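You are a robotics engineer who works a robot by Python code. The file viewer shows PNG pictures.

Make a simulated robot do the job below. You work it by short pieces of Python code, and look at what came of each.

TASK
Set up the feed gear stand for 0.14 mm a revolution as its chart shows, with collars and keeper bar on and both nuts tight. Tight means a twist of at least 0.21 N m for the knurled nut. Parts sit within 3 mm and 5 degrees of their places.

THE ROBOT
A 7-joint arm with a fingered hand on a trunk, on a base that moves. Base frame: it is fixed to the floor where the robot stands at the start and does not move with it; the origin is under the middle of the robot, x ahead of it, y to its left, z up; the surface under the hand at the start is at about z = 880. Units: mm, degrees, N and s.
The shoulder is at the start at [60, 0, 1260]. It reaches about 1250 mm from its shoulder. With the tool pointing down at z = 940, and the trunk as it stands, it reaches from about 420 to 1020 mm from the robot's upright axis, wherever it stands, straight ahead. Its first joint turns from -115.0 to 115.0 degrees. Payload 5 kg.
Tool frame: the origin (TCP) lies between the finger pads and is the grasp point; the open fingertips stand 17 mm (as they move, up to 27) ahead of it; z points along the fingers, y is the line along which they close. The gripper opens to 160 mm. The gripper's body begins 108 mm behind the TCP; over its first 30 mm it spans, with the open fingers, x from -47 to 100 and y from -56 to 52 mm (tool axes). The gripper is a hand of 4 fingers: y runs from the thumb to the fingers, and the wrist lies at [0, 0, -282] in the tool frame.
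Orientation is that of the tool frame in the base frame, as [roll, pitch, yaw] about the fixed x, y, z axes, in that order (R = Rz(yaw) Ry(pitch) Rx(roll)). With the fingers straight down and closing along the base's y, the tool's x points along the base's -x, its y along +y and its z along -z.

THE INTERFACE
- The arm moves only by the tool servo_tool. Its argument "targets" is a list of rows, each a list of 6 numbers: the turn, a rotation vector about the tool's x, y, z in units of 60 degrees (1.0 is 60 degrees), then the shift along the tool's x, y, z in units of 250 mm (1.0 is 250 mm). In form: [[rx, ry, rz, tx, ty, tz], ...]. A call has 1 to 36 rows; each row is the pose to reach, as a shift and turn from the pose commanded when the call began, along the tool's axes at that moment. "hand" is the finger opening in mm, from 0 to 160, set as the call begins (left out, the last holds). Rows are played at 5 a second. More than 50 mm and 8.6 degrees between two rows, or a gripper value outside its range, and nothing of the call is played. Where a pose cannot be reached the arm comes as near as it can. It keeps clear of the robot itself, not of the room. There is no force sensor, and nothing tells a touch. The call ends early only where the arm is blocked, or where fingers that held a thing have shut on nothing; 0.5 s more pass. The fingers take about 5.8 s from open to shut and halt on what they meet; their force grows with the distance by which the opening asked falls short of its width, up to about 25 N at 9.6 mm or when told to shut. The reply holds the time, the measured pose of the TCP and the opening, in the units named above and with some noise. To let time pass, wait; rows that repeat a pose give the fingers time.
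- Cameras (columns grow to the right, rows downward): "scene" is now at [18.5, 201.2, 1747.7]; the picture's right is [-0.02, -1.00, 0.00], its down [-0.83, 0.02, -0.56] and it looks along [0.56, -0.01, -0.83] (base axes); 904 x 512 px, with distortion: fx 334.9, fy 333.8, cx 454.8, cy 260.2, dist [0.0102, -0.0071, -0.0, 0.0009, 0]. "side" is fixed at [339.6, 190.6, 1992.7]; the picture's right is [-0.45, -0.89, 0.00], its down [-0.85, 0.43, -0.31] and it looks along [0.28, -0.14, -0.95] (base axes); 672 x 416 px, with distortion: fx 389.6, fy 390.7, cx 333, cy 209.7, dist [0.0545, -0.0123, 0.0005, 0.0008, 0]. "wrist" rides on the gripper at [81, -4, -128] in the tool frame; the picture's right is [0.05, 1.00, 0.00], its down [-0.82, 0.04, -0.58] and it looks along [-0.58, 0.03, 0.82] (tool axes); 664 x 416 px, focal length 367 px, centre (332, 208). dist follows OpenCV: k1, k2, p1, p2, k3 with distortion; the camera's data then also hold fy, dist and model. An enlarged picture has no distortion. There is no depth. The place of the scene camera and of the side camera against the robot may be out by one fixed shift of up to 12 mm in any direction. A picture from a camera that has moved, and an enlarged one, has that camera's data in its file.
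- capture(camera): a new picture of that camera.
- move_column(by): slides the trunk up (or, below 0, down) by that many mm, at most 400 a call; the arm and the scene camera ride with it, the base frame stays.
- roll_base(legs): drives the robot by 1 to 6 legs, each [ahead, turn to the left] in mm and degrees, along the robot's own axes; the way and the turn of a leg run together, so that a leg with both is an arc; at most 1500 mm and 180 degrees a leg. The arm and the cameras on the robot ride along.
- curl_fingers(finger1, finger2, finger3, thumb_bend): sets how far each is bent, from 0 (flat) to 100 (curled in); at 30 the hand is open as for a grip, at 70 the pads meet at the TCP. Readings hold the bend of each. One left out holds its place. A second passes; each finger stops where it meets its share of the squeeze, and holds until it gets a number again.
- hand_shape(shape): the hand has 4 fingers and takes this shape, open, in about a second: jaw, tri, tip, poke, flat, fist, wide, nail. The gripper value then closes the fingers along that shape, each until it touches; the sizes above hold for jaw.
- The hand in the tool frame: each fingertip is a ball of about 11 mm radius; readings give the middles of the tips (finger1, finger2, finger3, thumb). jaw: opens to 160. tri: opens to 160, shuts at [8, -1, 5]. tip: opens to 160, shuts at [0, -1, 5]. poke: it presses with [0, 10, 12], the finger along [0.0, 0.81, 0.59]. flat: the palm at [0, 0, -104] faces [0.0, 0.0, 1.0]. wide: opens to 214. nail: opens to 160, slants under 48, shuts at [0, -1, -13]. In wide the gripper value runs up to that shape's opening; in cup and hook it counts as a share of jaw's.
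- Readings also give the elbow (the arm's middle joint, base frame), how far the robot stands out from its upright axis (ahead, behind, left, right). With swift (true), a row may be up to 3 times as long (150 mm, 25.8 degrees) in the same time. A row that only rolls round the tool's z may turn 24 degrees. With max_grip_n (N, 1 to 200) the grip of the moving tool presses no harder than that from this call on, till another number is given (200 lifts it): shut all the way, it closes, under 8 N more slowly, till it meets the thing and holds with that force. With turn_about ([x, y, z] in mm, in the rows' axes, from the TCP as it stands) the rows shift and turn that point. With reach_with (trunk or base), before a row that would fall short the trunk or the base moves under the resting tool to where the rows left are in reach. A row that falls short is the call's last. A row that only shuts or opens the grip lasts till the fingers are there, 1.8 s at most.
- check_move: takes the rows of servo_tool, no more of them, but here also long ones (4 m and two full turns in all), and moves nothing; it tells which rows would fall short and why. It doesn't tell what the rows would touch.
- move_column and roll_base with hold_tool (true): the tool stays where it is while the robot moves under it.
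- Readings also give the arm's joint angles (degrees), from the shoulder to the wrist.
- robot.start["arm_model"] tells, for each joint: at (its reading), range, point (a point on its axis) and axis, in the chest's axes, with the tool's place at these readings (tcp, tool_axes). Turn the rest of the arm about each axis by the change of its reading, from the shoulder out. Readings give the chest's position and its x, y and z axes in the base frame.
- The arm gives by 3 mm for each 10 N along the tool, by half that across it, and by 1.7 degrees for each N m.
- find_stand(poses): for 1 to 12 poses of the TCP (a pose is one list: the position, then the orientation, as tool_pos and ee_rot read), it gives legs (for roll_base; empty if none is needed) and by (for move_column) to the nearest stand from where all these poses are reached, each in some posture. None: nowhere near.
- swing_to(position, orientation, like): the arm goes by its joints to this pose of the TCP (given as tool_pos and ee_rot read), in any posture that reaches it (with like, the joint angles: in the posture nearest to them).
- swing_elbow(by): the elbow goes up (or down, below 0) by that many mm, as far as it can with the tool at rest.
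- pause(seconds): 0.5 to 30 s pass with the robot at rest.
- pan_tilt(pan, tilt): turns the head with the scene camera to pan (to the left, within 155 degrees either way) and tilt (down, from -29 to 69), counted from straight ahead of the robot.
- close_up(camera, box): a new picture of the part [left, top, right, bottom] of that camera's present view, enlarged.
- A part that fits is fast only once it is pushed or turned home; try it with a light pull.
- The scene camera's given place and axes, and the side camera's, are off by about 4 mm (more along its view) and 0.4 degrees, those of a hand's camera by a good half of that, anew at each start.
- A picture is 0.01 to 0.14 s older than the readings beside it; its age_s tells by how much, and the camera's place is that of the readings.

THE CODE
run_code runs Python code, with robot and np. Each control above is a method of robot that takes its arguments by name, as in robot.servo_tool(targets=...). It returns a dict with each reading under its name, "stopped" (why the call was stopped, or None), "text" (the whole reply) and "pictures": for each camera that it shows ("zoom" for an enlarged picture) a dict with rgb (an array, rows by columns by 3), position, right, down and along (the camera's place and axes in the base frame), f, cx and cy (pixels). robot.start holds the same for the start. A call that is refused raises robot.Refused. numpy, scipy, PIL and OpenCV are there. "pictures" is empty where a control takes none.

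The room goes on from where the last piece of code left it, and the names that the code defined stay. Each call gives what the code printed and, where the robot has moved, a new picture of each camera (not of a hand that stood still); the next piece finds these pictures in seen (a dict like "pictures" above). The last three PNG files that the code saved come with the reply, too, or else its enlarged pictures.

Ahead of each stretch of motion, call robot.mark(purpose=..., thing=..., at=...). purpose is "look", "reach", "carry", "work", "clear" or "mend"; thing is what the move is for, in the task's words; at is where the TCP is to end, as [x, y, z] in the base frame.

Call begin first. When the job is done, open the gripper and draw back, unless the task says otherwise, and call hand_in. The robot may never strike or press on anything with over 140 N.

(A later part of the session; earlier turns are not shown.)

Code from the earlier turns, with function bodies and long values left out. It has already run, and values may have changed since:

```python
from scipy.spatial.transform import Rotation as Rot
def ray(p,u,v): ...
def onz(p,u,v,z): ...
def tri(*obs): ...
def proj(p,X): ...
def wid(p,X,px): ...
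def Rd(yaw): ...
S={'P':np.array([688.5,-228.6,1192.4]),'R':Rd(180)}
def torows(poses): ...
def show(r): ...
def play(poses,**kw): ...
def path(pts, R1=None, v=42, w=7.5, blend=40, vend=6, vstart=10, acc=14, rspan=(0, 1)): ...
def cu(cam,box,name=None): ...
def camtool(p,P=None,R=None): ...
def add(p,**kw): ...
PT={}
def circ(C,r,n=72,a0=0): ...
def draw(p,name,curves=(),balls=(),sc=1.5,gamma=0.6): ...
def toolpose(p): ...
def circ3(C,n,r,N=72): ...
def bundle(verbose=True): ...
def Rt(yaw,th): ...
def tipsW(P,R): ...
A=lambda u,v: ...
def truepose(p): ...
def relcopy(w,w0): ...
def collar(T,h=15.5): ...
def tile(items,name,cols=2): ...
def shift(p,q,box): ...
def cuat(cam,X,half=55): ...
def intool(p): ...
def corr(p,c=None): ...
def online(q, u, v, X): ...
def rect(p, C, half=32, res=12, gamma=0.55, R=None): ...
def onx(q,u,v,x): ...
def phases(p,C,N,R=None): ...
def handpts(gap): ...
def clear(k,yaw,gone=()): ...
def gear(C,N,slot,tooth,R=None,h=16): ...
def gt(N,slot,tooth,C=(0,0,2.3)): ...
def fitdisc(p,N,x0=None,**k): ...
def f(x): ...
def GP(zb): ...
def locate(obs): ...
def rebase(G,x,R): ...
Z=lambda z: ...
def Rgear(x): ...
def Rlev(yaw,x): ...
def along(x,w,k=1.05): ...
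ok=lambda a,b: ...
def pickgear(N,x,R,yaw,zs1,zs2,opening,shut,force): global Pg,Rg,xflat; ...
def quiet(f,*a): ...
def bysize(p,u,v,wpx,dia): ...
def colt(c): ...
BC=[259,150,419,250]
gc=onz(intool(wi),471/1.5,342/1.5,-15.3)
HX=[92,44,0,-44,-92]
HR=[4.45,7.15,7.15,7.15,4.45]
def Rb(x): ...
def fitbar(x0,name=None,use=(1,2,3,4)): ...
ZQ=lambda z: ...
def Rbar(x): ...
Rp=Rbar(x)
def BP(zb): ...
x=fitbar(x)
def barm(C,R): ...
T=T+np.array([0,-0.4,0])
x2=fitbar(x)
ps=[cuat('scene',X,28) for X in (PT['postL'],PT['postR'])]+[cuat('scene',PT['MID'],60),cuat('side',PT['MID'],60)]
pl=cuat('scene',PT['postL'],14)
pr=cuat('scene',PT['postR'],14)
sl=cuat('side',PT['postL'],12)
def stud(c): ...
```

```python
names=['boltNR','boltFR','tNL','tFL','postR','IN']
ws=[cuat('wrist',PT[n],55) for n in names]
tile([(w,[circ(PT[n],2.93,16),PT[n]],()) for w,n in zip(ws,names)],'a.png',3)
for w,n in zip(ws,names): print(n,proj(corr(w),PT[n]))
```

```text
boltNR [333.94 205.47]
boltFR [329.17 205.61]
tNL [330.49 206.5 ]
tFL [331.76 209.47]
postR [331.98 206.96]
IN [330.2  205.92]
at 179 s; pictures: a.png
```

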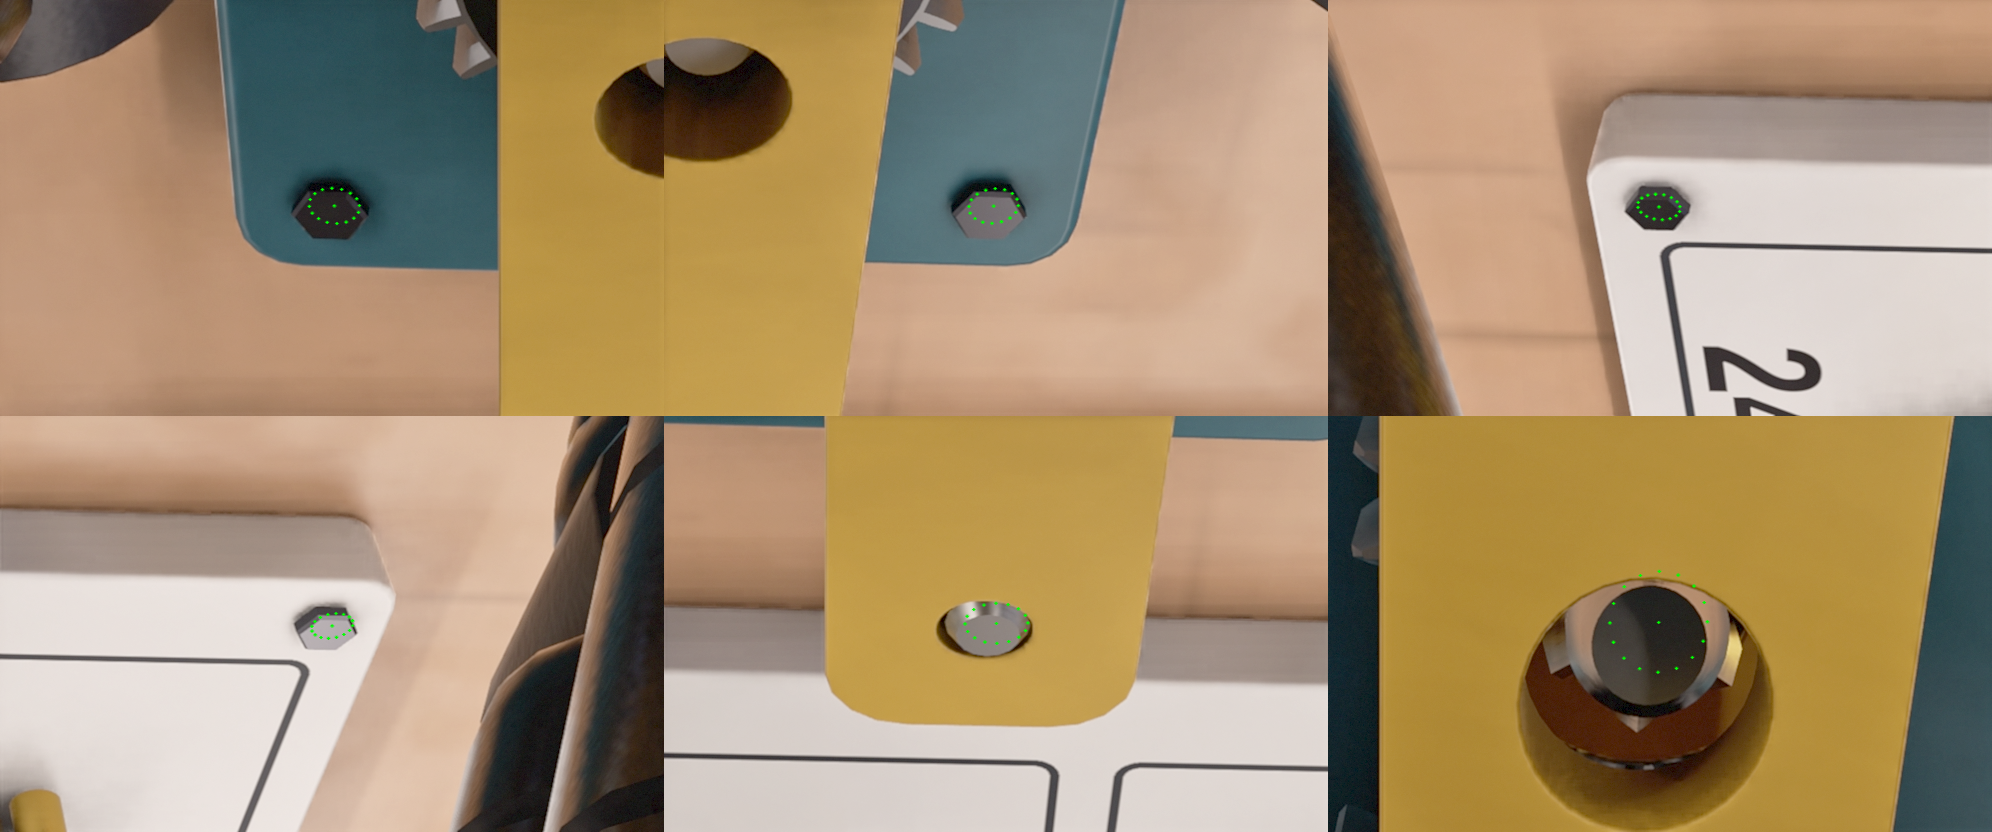

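```python
uv=[(330.5,216.5),(988.5-664,216.5),(1658-1328,214),(326,633-416),(989.5-664,634.5-416),(1649-1328,645-416)]
Pt,Rt=locate([(w,PT[n],np.array(u)) for w,n,u in zip(ws,names,uv)])
print(Pt,Rt.as_euler('xyz',degrees=True))
for i,n in ((0,'postL'),(4,'postR')):
    for d in (0,10):
        c=Pt+Rt.apply(x2[:3]+Rb(x2).apply([HX[i],0,d]));print(n,d,c,c[:2]-PT[n][:2])
```

```text
stop [ 0.03 -0.02  0.    0.58 -1.18 -0.74] res [ 0.03 -0.12 -0.03 -0.12 -0.22  0.05  0.14  0.03  0.1  -0.01 -0.01  0.14]
[525.23 184.21 954.32] [179.11  -0.27  86.5 ]
postL 0 [530.36 275.03 961.69] [-0.73 -0.86]
postL 10 [530.42 275.5  951.7 ] [-0.66 -0.39]
postR 0 [519.19  91.57 952.95] [-0.59 -0.71]
postR 10 [519.26  92.05 942.96] [-0.53 -0.24]
at 179 s; pictures: none, as the robot has not moved
```

```python
dR=Rd(86.48)*(Rt*Rb(x2)).inv(); rv=dR.as_rotvec(degrees=True); print(rv)
rv[2]=0
P0=S['P'].copy();R0=S['R']
d=np.array([0.55,0.4,0])
poses=[(P0+d,R0)]+[(P0+d+[0,0,-4.5*k],Rot.from_rotvec(rv*k,degrees=True)*R0) for k in (0.25,0.5,0.75,1)]
r=play(poses)
x3=fitbar(x2)
pl=cuat('scene',PT['postL'],14);pr=cuat('scene',PT['postR'],14)
tile([(pl,stud(PT['postL'])[:1],()),(pr,stud(PT['postR'])[:1],())],'a.png')
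ws=[cuat('wrist',PT[n],55) for n in names]
tile([(w,[circ(PT[n],2.93,16),PT[n]],()) for w,n in zip(ws,names)],'b.png',3)
```

```text
[-2.71  0.37 -0.03]
cmd [526.51 184.7  949.12] [179.51   2.6   86.41]
t 180.8 pos [525.8, 183.9, 948.4] rot [179.4, 2.8, 86.5] gap 18.6 stopped None
  tips [[29.8, 96.1, 3.8], [-0.1, 20.9, -11.5], [-30.3, 102.3, 2.5], [-0.1, -24.0, -12.9]] j [-29.0, 33.8, -6.8, 127.1, 3.2, 20.1, 23.9]
bar [-0.86 -0.36 -3.06  0.73  2.21 -0.06] mad 0.043
at 181 s; pictures: scene, wrist, side, a.png, b.png
```

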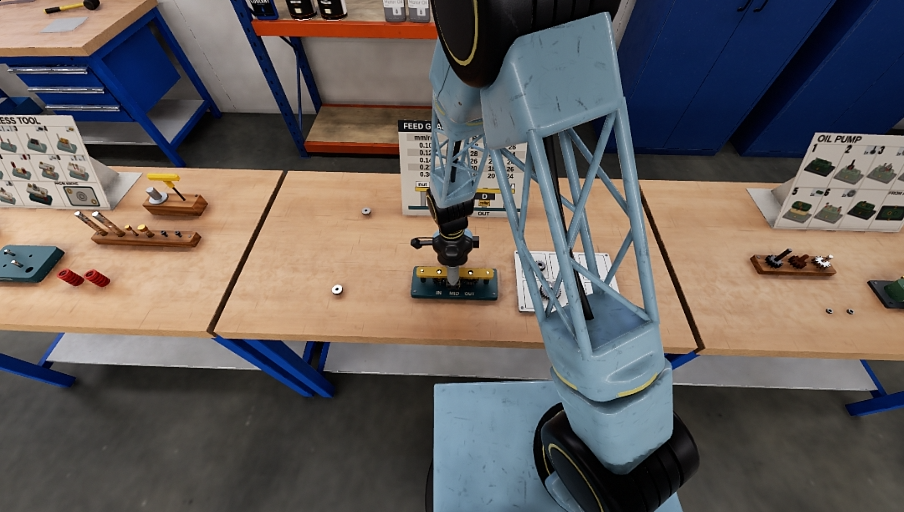

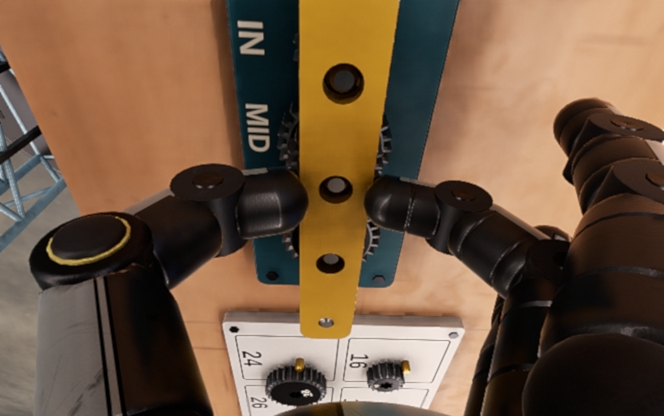

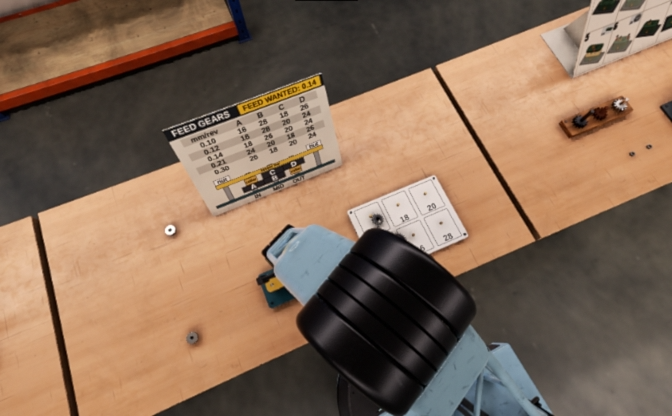

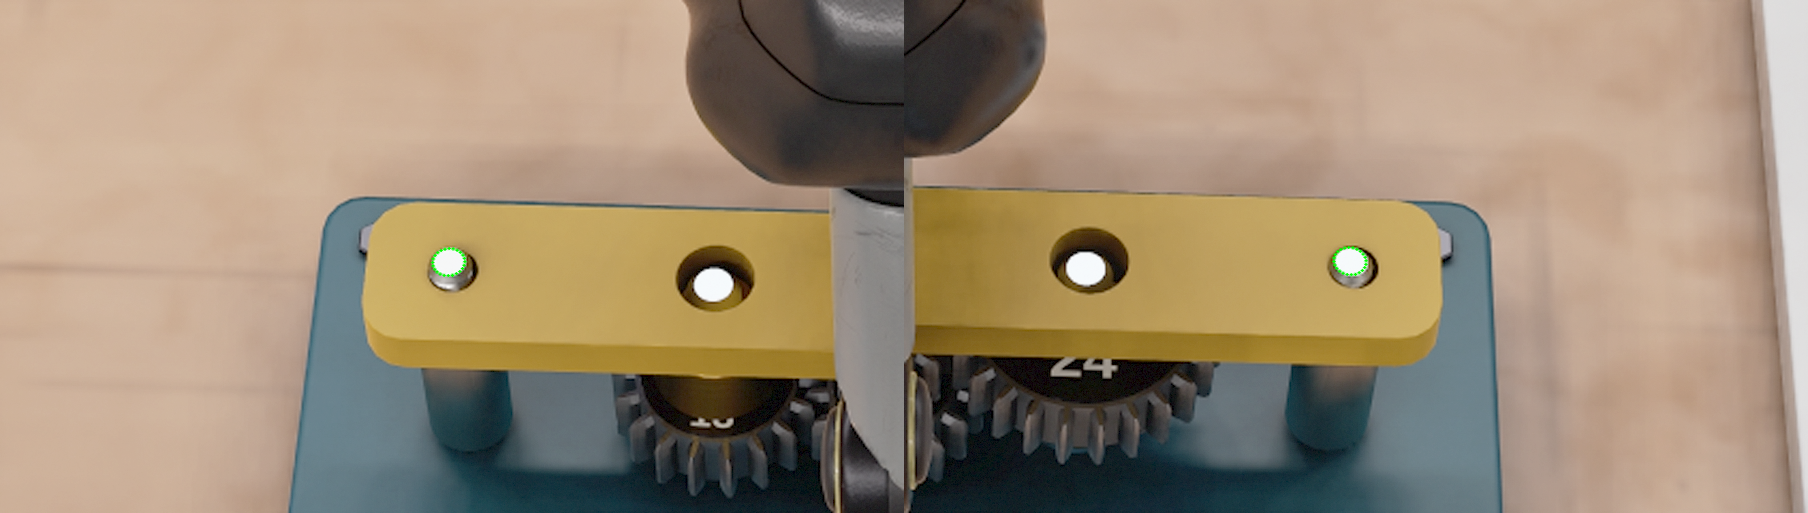

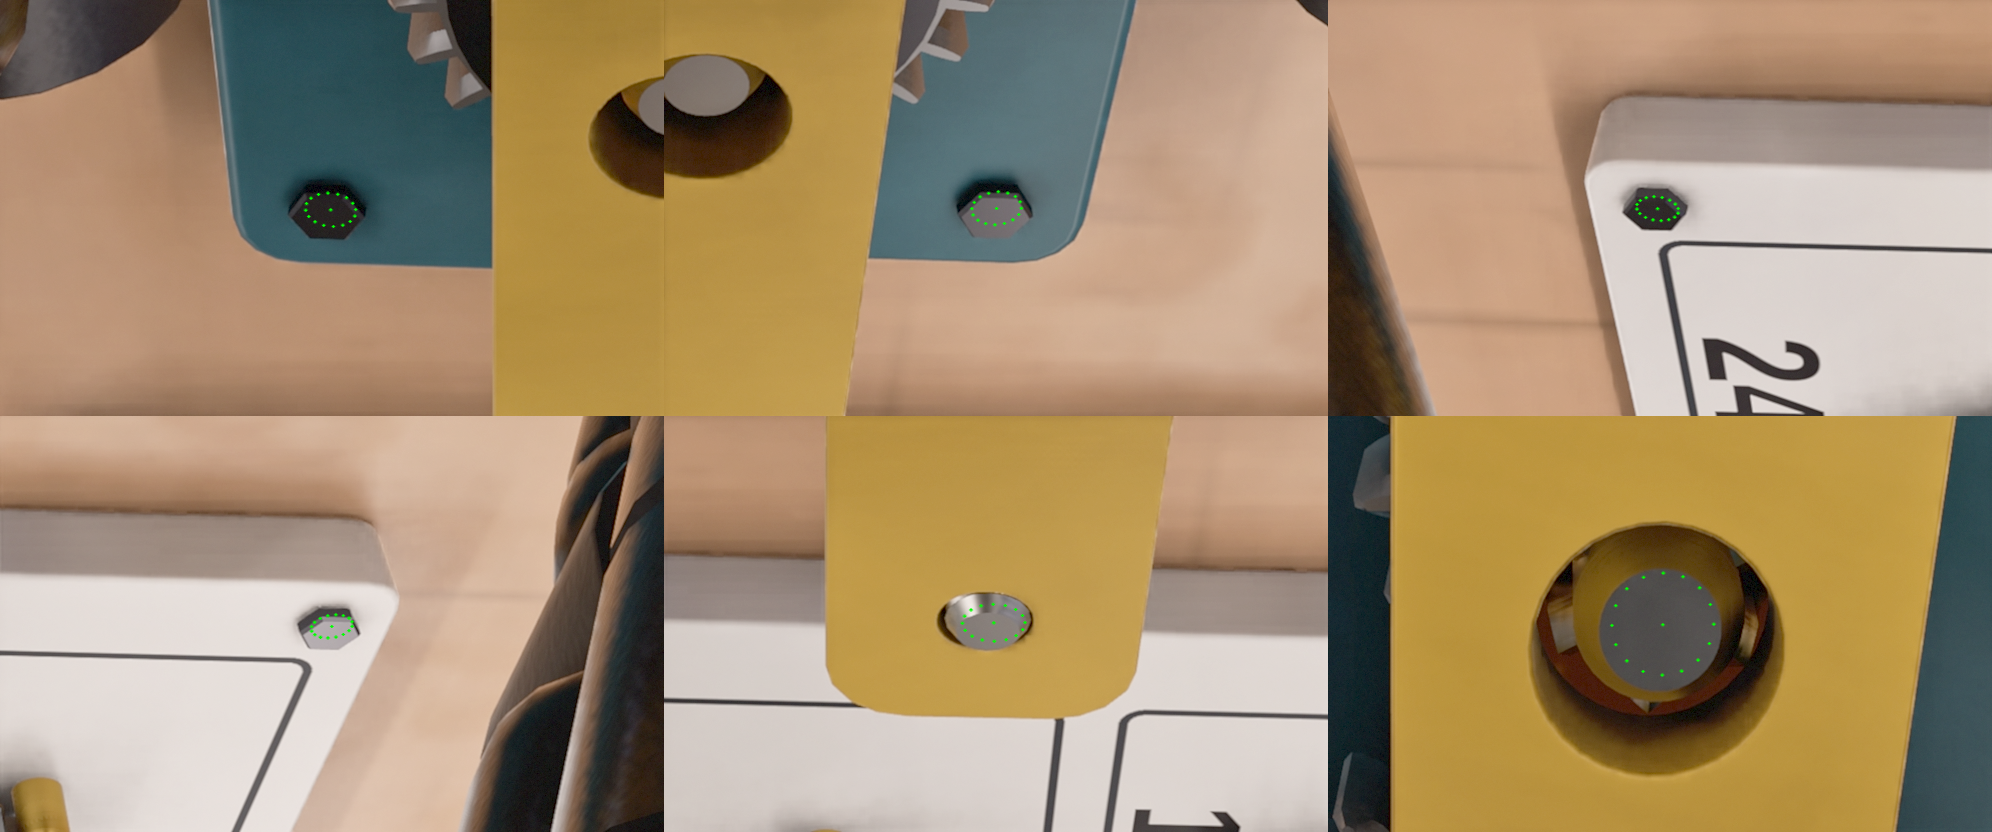

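```python
P0=S['P'].copy();R0=S['R']
r=play([(P0+[0.25,0.2,-z],R0) for z in (1.5,3.2,4.8,5.8)])
x4=fitbar(x3)
pl=cuat('scene',PT['postL'],14);pr=cuat('scene',PT['postR'],14)
tile([(pl,stud(PT['postL'])[:1]+[circ([*PT['postL'][:2],946.7],4.45,24)],()),(pr,stud(PT['postR'])[:1]+[circ([*PT['postR'][:2],946.7],4.45,24)],())]+[(cuat(c,PT[n],10),(),()) for c in('scene','side') for n in('nut1','nut2')],'a.png')
```

```text
cmd [526.76 184.9  943.32] [179.51   2.6   86.41]
t 181.8 pos [526.2, 186.3, 943.9] rot [179.4, 2.7, 86.5] gap 18.3 stopped None
  tips [[29.8, 96.1, 3.8], [-0.1, 20.9, -11.5], [-30.3, 102.3, 2.5], [-0.1, -24.0, -12.9]] j [-29.0, 34.4, -6.7, 127.0, 3.2, 19.6, 23.9]
bar [-0.81 -0.53 -3.15  0.15  2.75 -0.05] mad 0.036
at 182 s; pictures: scene, wrist, side, a.png
```

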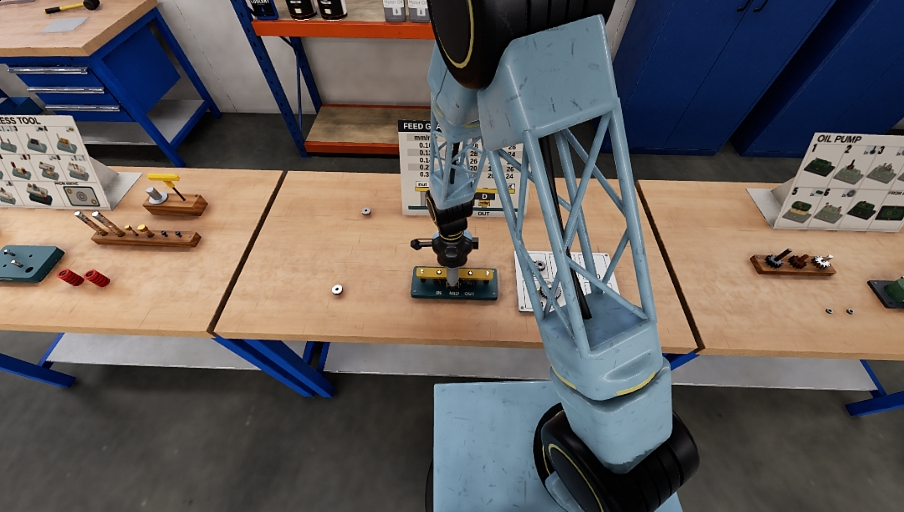

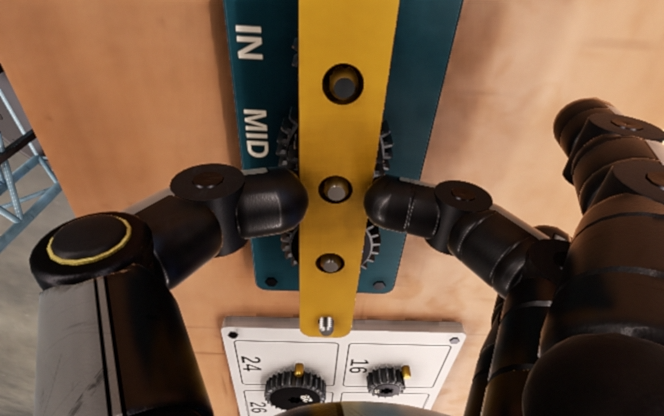

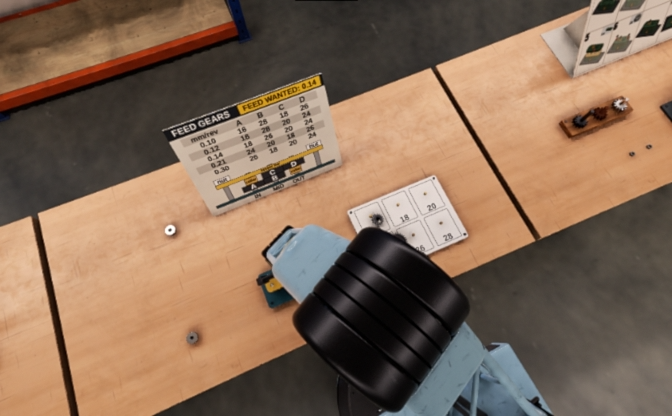

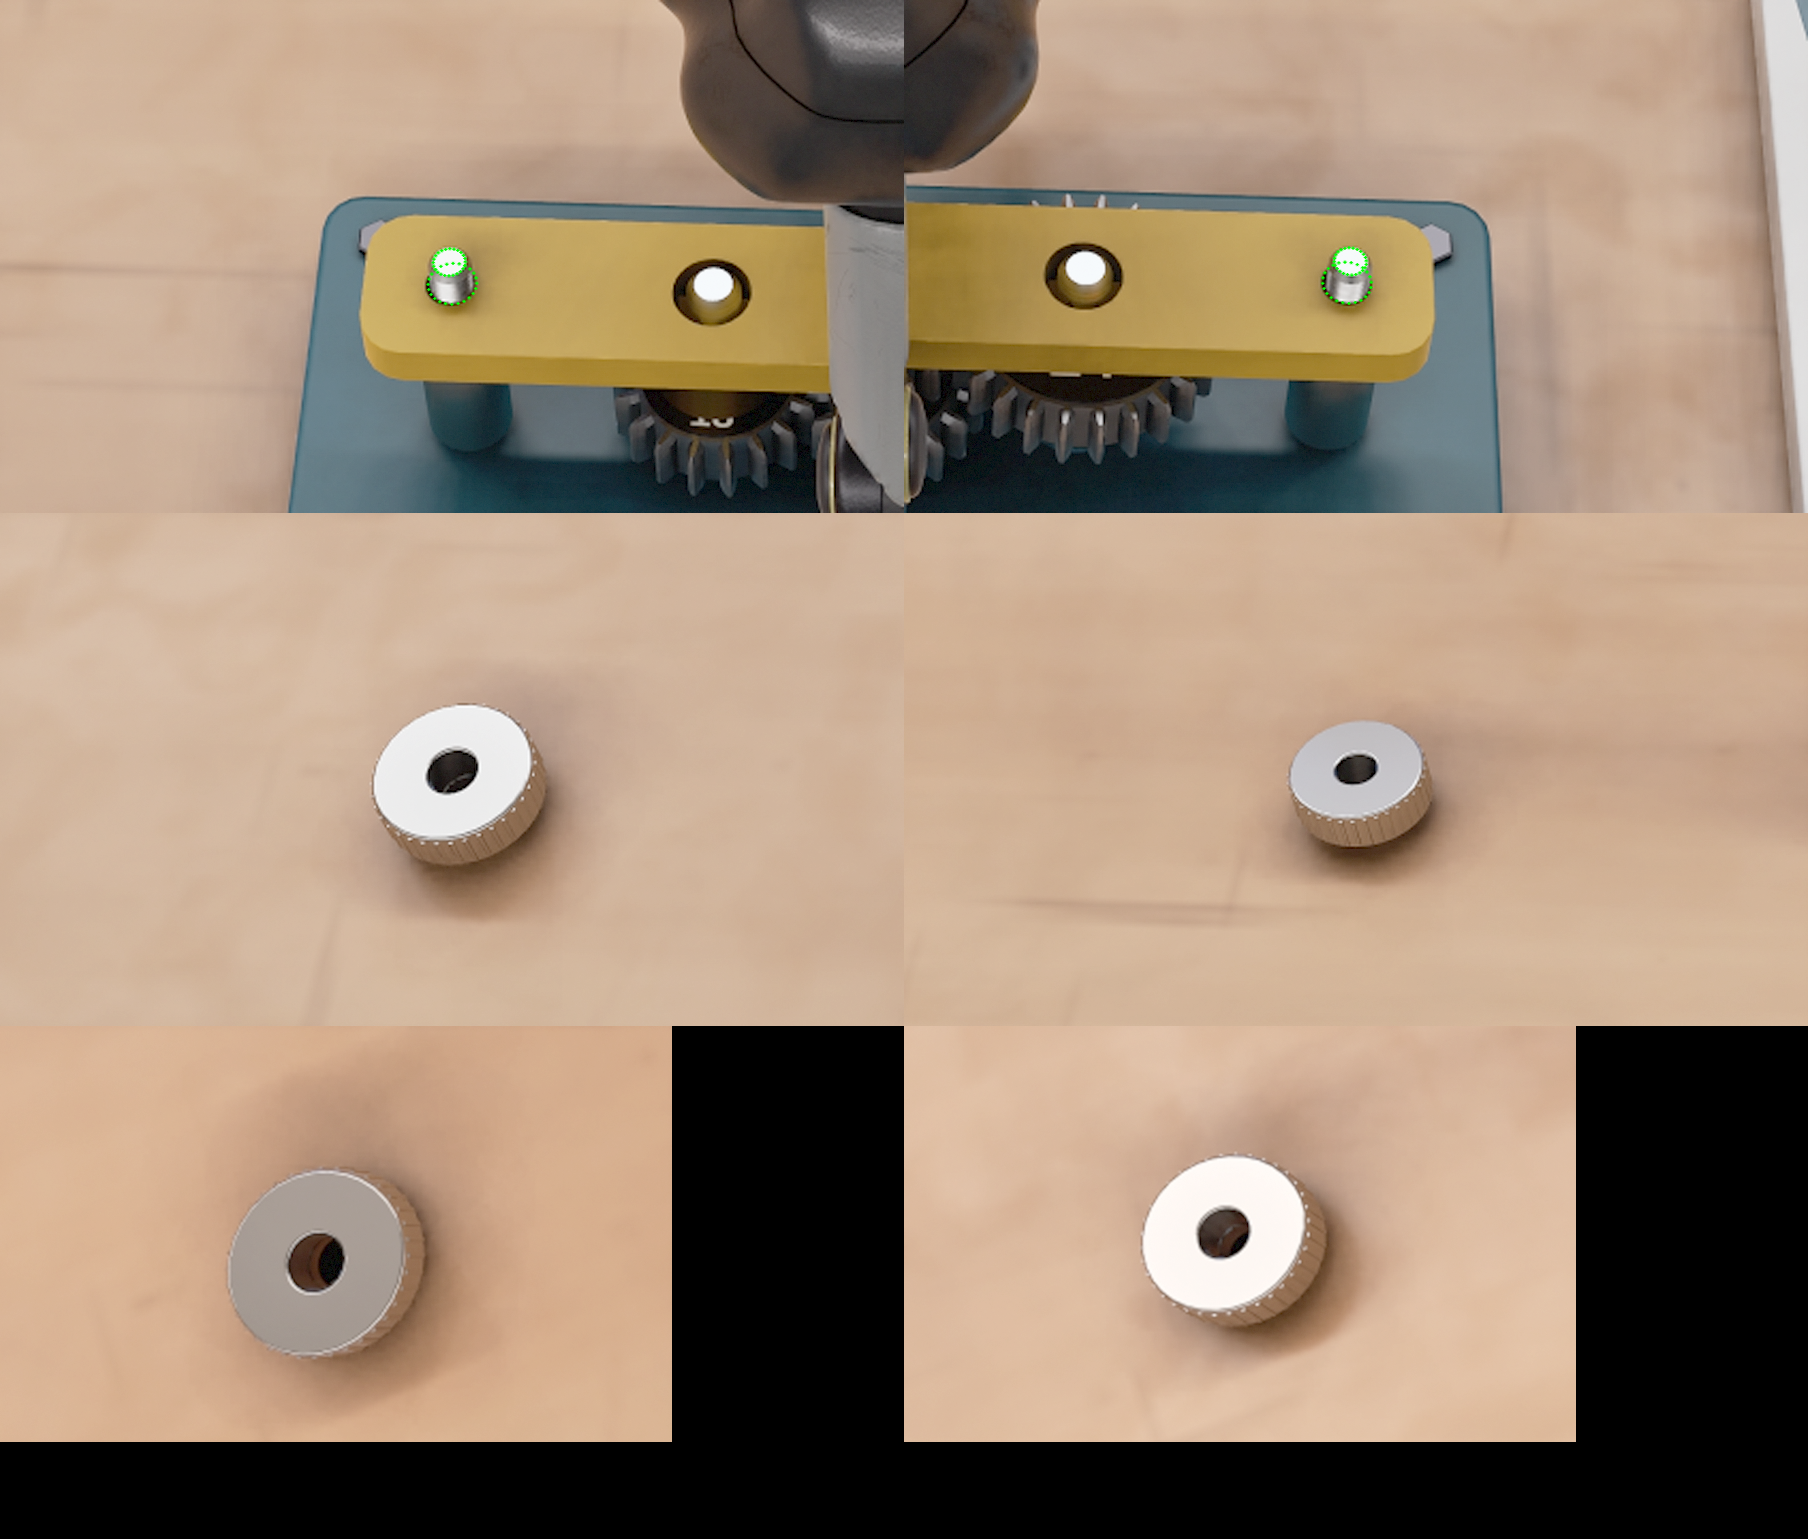

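```python
robot.mark(purpose='clear',thing='keeper bar',at=[526.8,185,985])
r=play([(S['P'],S['R'])],hand=38)
if r['finger_gap']<31: r=play([(S['P'],S['R'])]*3)
n1=PT['nut1']
robot.mark(purpose='reach',thing='knurled nut',at=[n1[0],n1[1],879])
if r['finger_gap']>=31:
    ps=path([[526.8,185,990],[515,440,990],[n1[0],n1[1],940],[n1[0],n1[1],905]],Rd(170),blend=30,rspan=(0.07,0.9),vstart=6)
    print(len(ps))
    r=play(ps)
    w=cuat('wrist',n1,70)
    pl=cuat('scene',PT['MID'],45)
    tile([(w,[circ(n1,14.5,36),circ(n1,4.5,24)],()),(pl,[circ([*PT[n][:2],946.7],4.45,24) for n in('postL','postR')],()),(cuat('scene',n1,20),[circ(n1,14.5,36)],()),(cuat('side',n1,20),[circ(n1,14.5,36)],())],'a.png')
```

```text
cmd [526.76 184.9  943.32] [179.51   2.6   86.41]
t 183.3 pos [527.5, 186.2, 942.6] rot [179.4, 2.8, 86.5] gap 38.4 stopped None
  tips [[29.6, 122.4, -13.8], [-0.2, 30.6, -12.7], [-29.9, 123.1, -14.3], [-0.1, -31.9, -14.2]] j [-29.0, 34.5, -6.7, 127.0, 3.2, 19.5, 24.0]
16
cmd [510.57 524.89 905.  ] [180.   0. 170.]
t 187.0 pos [510.2, 525.5, 902.8] rot [180.0, -0.1, 169.9] gap 38.5 stopped None
  tips [[29.8, 123.7, -14.2], [-0.2, 30.6, -12.7], [-30.4, 124.8, -15.3], [-0.1, -31.9, -14.2]] j [-40.0, 50.3, 12.9, 98.0, -17.7, 33.7, -16.8]
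at 187 s; pictures: scene, wrist, side, a.png
```

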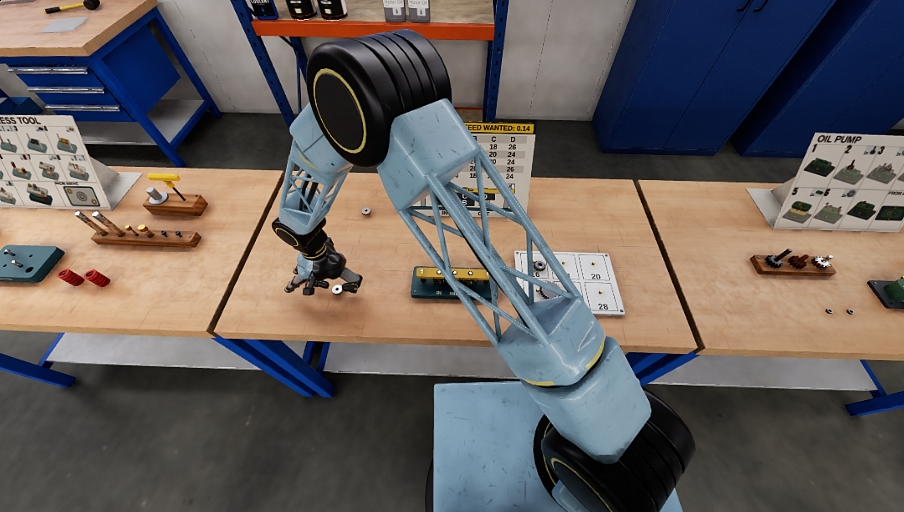

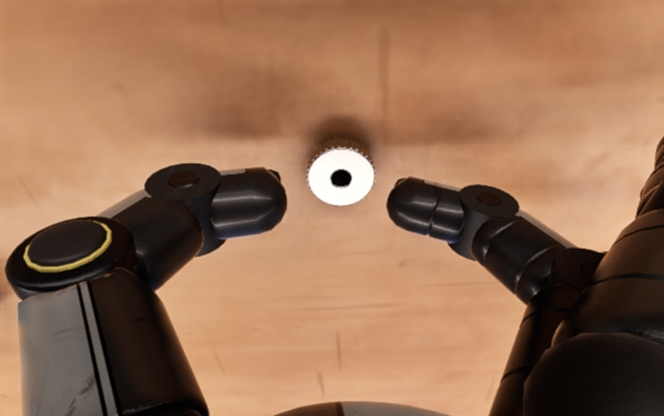

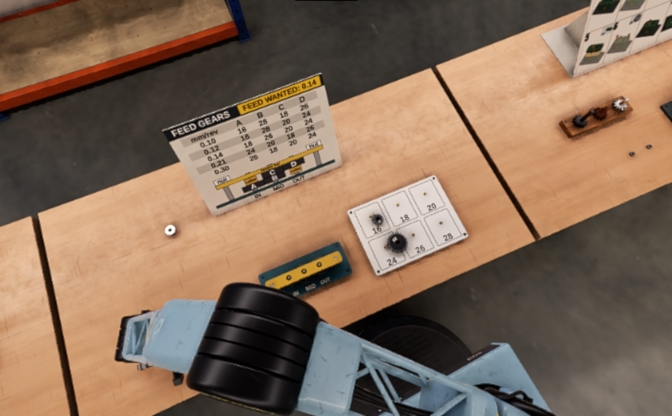

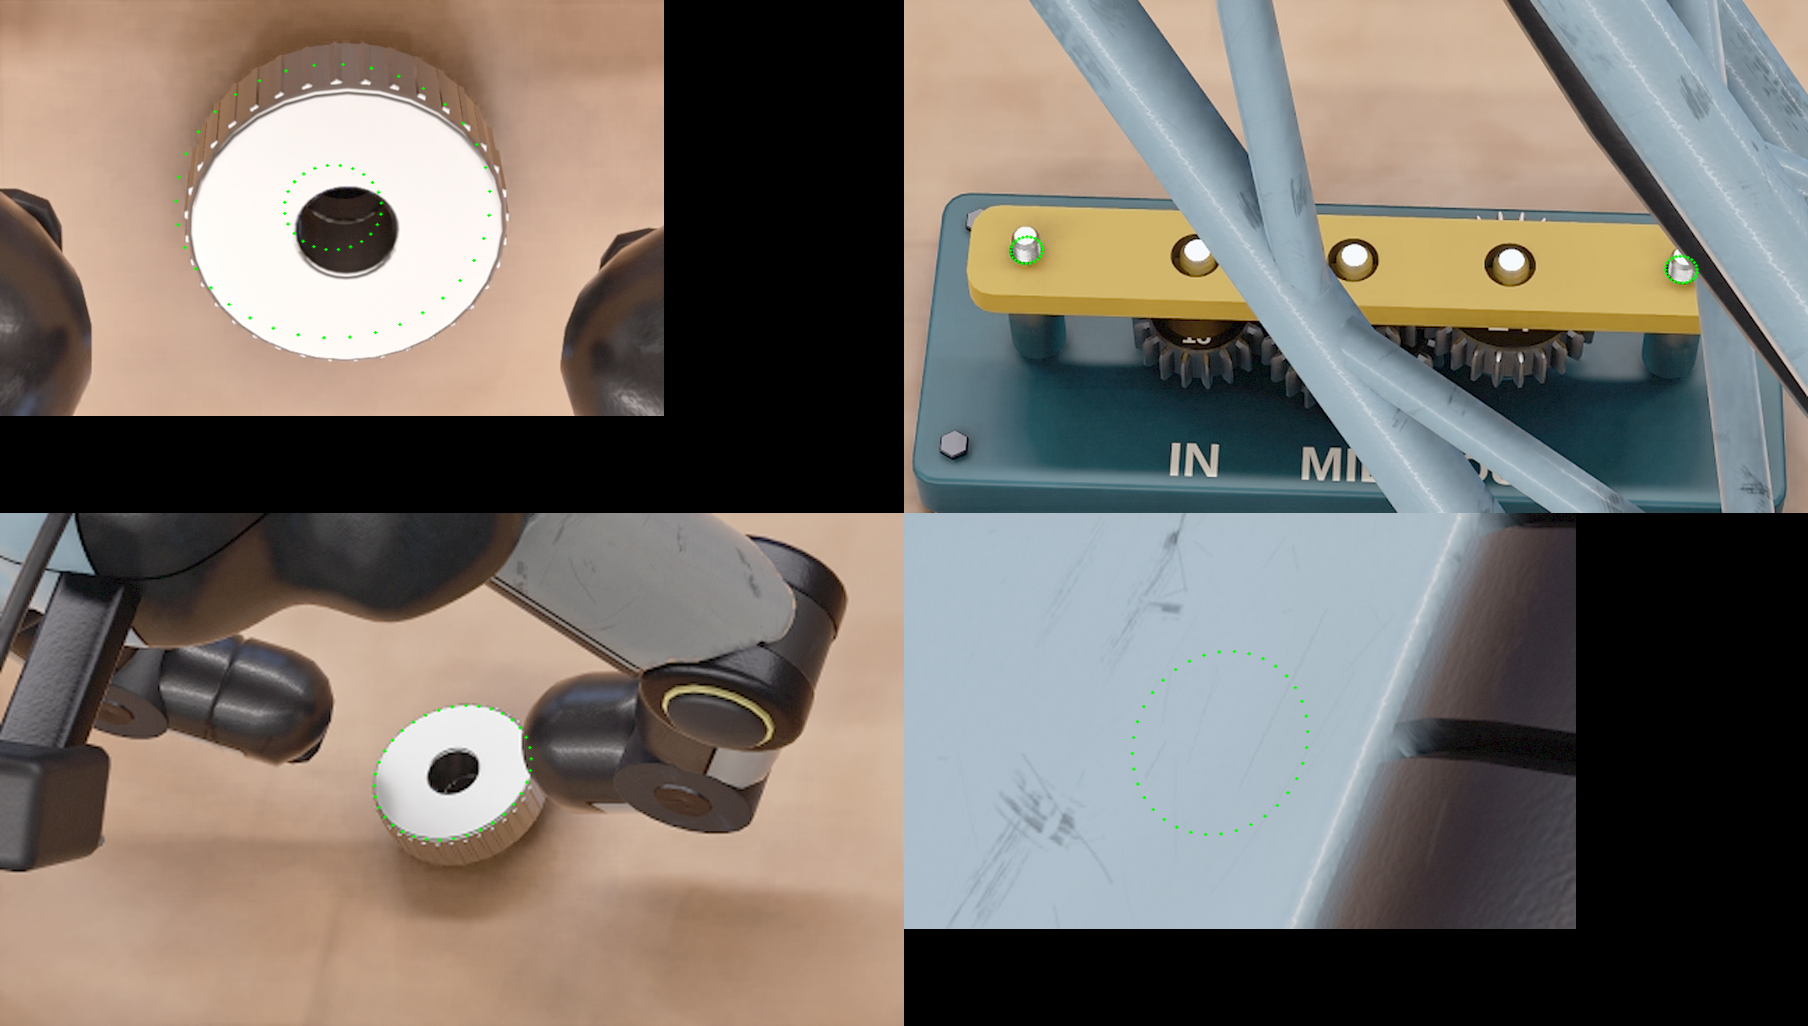

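```python
sc=cuat('scene',n1,20)
print(tri((w,346.5,230.5),(sc,453.5,771-513)))
for dia in (29,29.5,30,30.5): print(dia,bysize(w,346.5,230.5,325,dia))
q=intool(w);o,d=ray(q,346.5,230.5)
for z in (6,7,8,9,10,11): print(o+d*(z-o[2])/d[2])
print(toolpose(w)[0],[toolpose(robot.capture(camera='wrist')['pictures']['wrist'])[0] for i in range(3)])
print(gc)
```

```text
(array([500.3 , 529.09, 902.91]), [5.47, 5.47])
29 [1.67 1.74 2.48]
29.5 [0.3  1.88 4.79]
30 [-1.07  2.02  7.1 ]
30.5 [-2.44  2.15  9.4 ]
[-0.42  1.95  6.  ]
[-1.02  2.01  7.  ]
[-1.61  2.07  8.  ]
[-2.2   2.13  9.  ]
[-2.8   2.19 10.  ]
[-3.39  2.24 11.  ]
[510.89 524.17 904.07] [array([510.89, 524.17, 904.07]), array([510.89, 524.17, 904.07]), array([510.89, 524.17, 904.07])]
[  0.23  -0.95 -15.3 ]
at 187 s; pictures: 576_zoom.png
```

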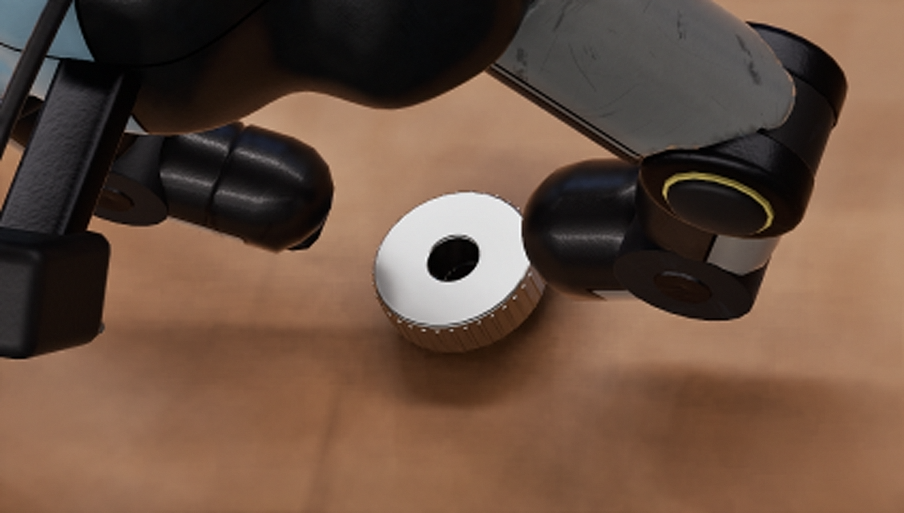

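```python
Rg=Rd(170);Pg=S['P']+Rg.apply([-1.5,2.6,0])
r=play(path([[Pg[0],Pg[1],897],[Pg[0],Pg[1],880]],Rg,v=9,vend=2,vstart=4,blend=3))
w=cu('wrist',BC);q=intool(w)
tile([(q,[circ([0,-0.6,-16],15.05,36),circ([0,-0.6,-16],4.5,24)],()),(cuat('scene',n1,20),[circ(n1,14.5,36)],())],'a.png')
```

```text
cmd [512.5  527.19 880.  ] [180.   0. 170.]
t 188.0 pos [511.5, 527.1, 879.6] rot [179.9, -0.1, 169.9] gap 38.5 stopped None
  tips [[29.8, 123.7, -14.2], [-0.2, 30.6, -12.7], [-30.4, 124.8, -15.3], [-0.1, -31.9, -14.2]] j [-40.5, 52.6, 12.3, 97.1, -18.1, 32.2, -16.4]
at 188 s; pictures: scene, wrist, side, a.png
```

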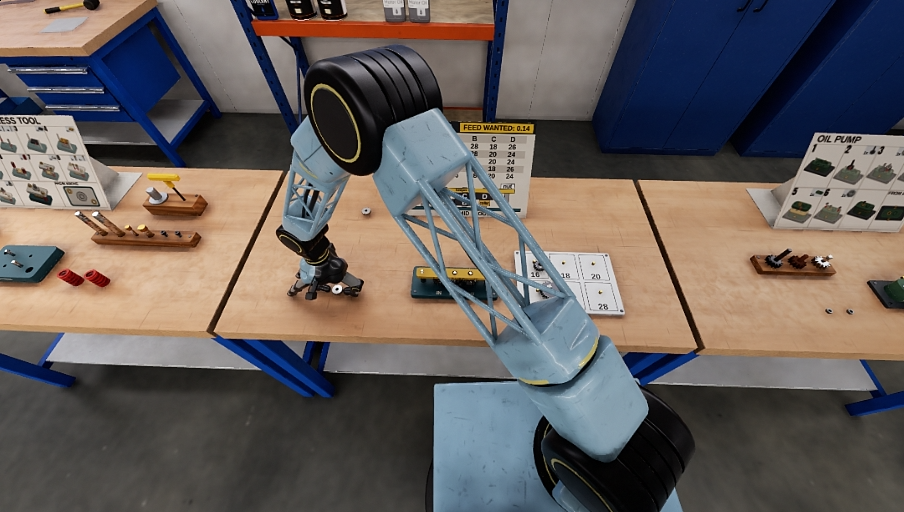

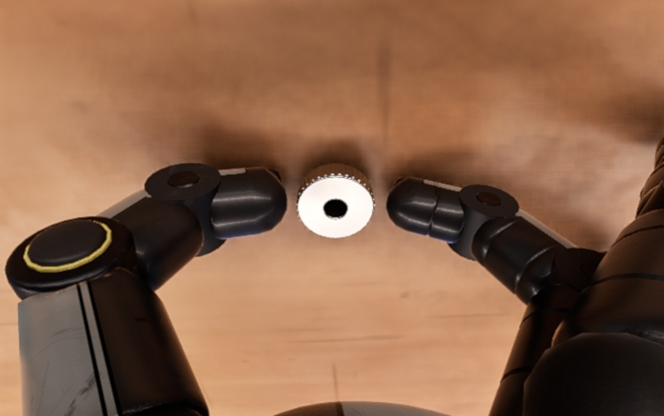

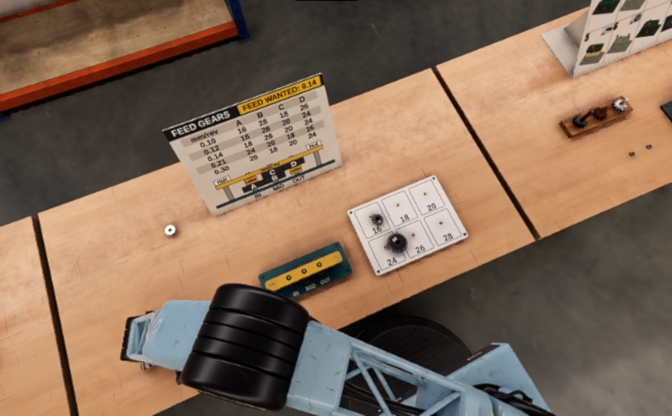

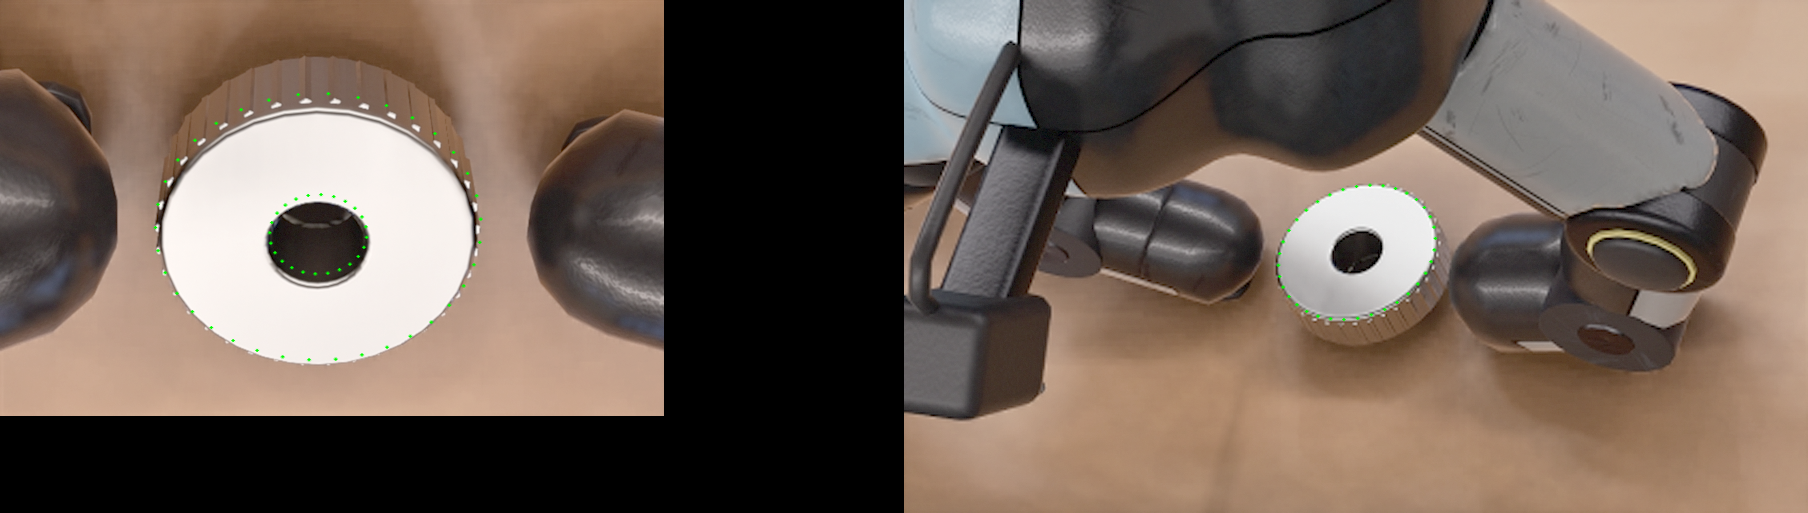

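```python
Pg=S['P']+Rg.apply([-0.5,0,0])
r=play([(np.array([Pg[0],Pg[1],879.5]),Rg)],hand=14,max_grip_n=6)
w1=cu('wrist',BC)
if r['finger_gap']>29: r=play([(S['P'],Rg)]*3)
r=play([(np.array([Pg[0],Pg[1],z]),Rg) for z in (882,886,890)])
w=cu('wrist',BC);q=intool(w)
def nutm(c): return [circ(c,15.05,36),circ(c,4.5,24)]
tile([(intool(w1),nutm([0,-0.6,-16]),()),(q,nutm([0,-0.6,-16]),()),(cuat('scene',n1,20),[circ(n1,14.5,36)],())],'a.png')
```

```text
cmd [512.99 527.1  879.5 ] [180.   0. 170.]
t 189.1 pos [511.7, 528.6, 880.1] rot [179.6, -0.1, 169.9] gap 27.5 stopped None
  tips [[30.1, 116.8, -9.1], [0.3, 22.7, -11.9], [-29.9, 117.1, -9.0], [0.0, -26.6, -14.8]] j [-40.4, 52.5, 12.3, 97.2, -18.1, 31.9, -16.4]
cmd [512.99 527.1  890.  ] [180.   0. 170.]
t 190.2 pos [510.4, 527.5, 890.5] rot [179.5, -0.1, 169.9] gap 26.5 stopped None
  tips [[29.8, 100.7, 1.6], [0.3, 22.7, -11.9], [-30.3, 98.7, 1.9], [-0.3, -26.5, -14.0]] j [-40.1, 51.5, 12.7, 97.5, -17.9, 32.6, -16.7]
at 190 s; pictures: scene, wrist, side, a.png
```

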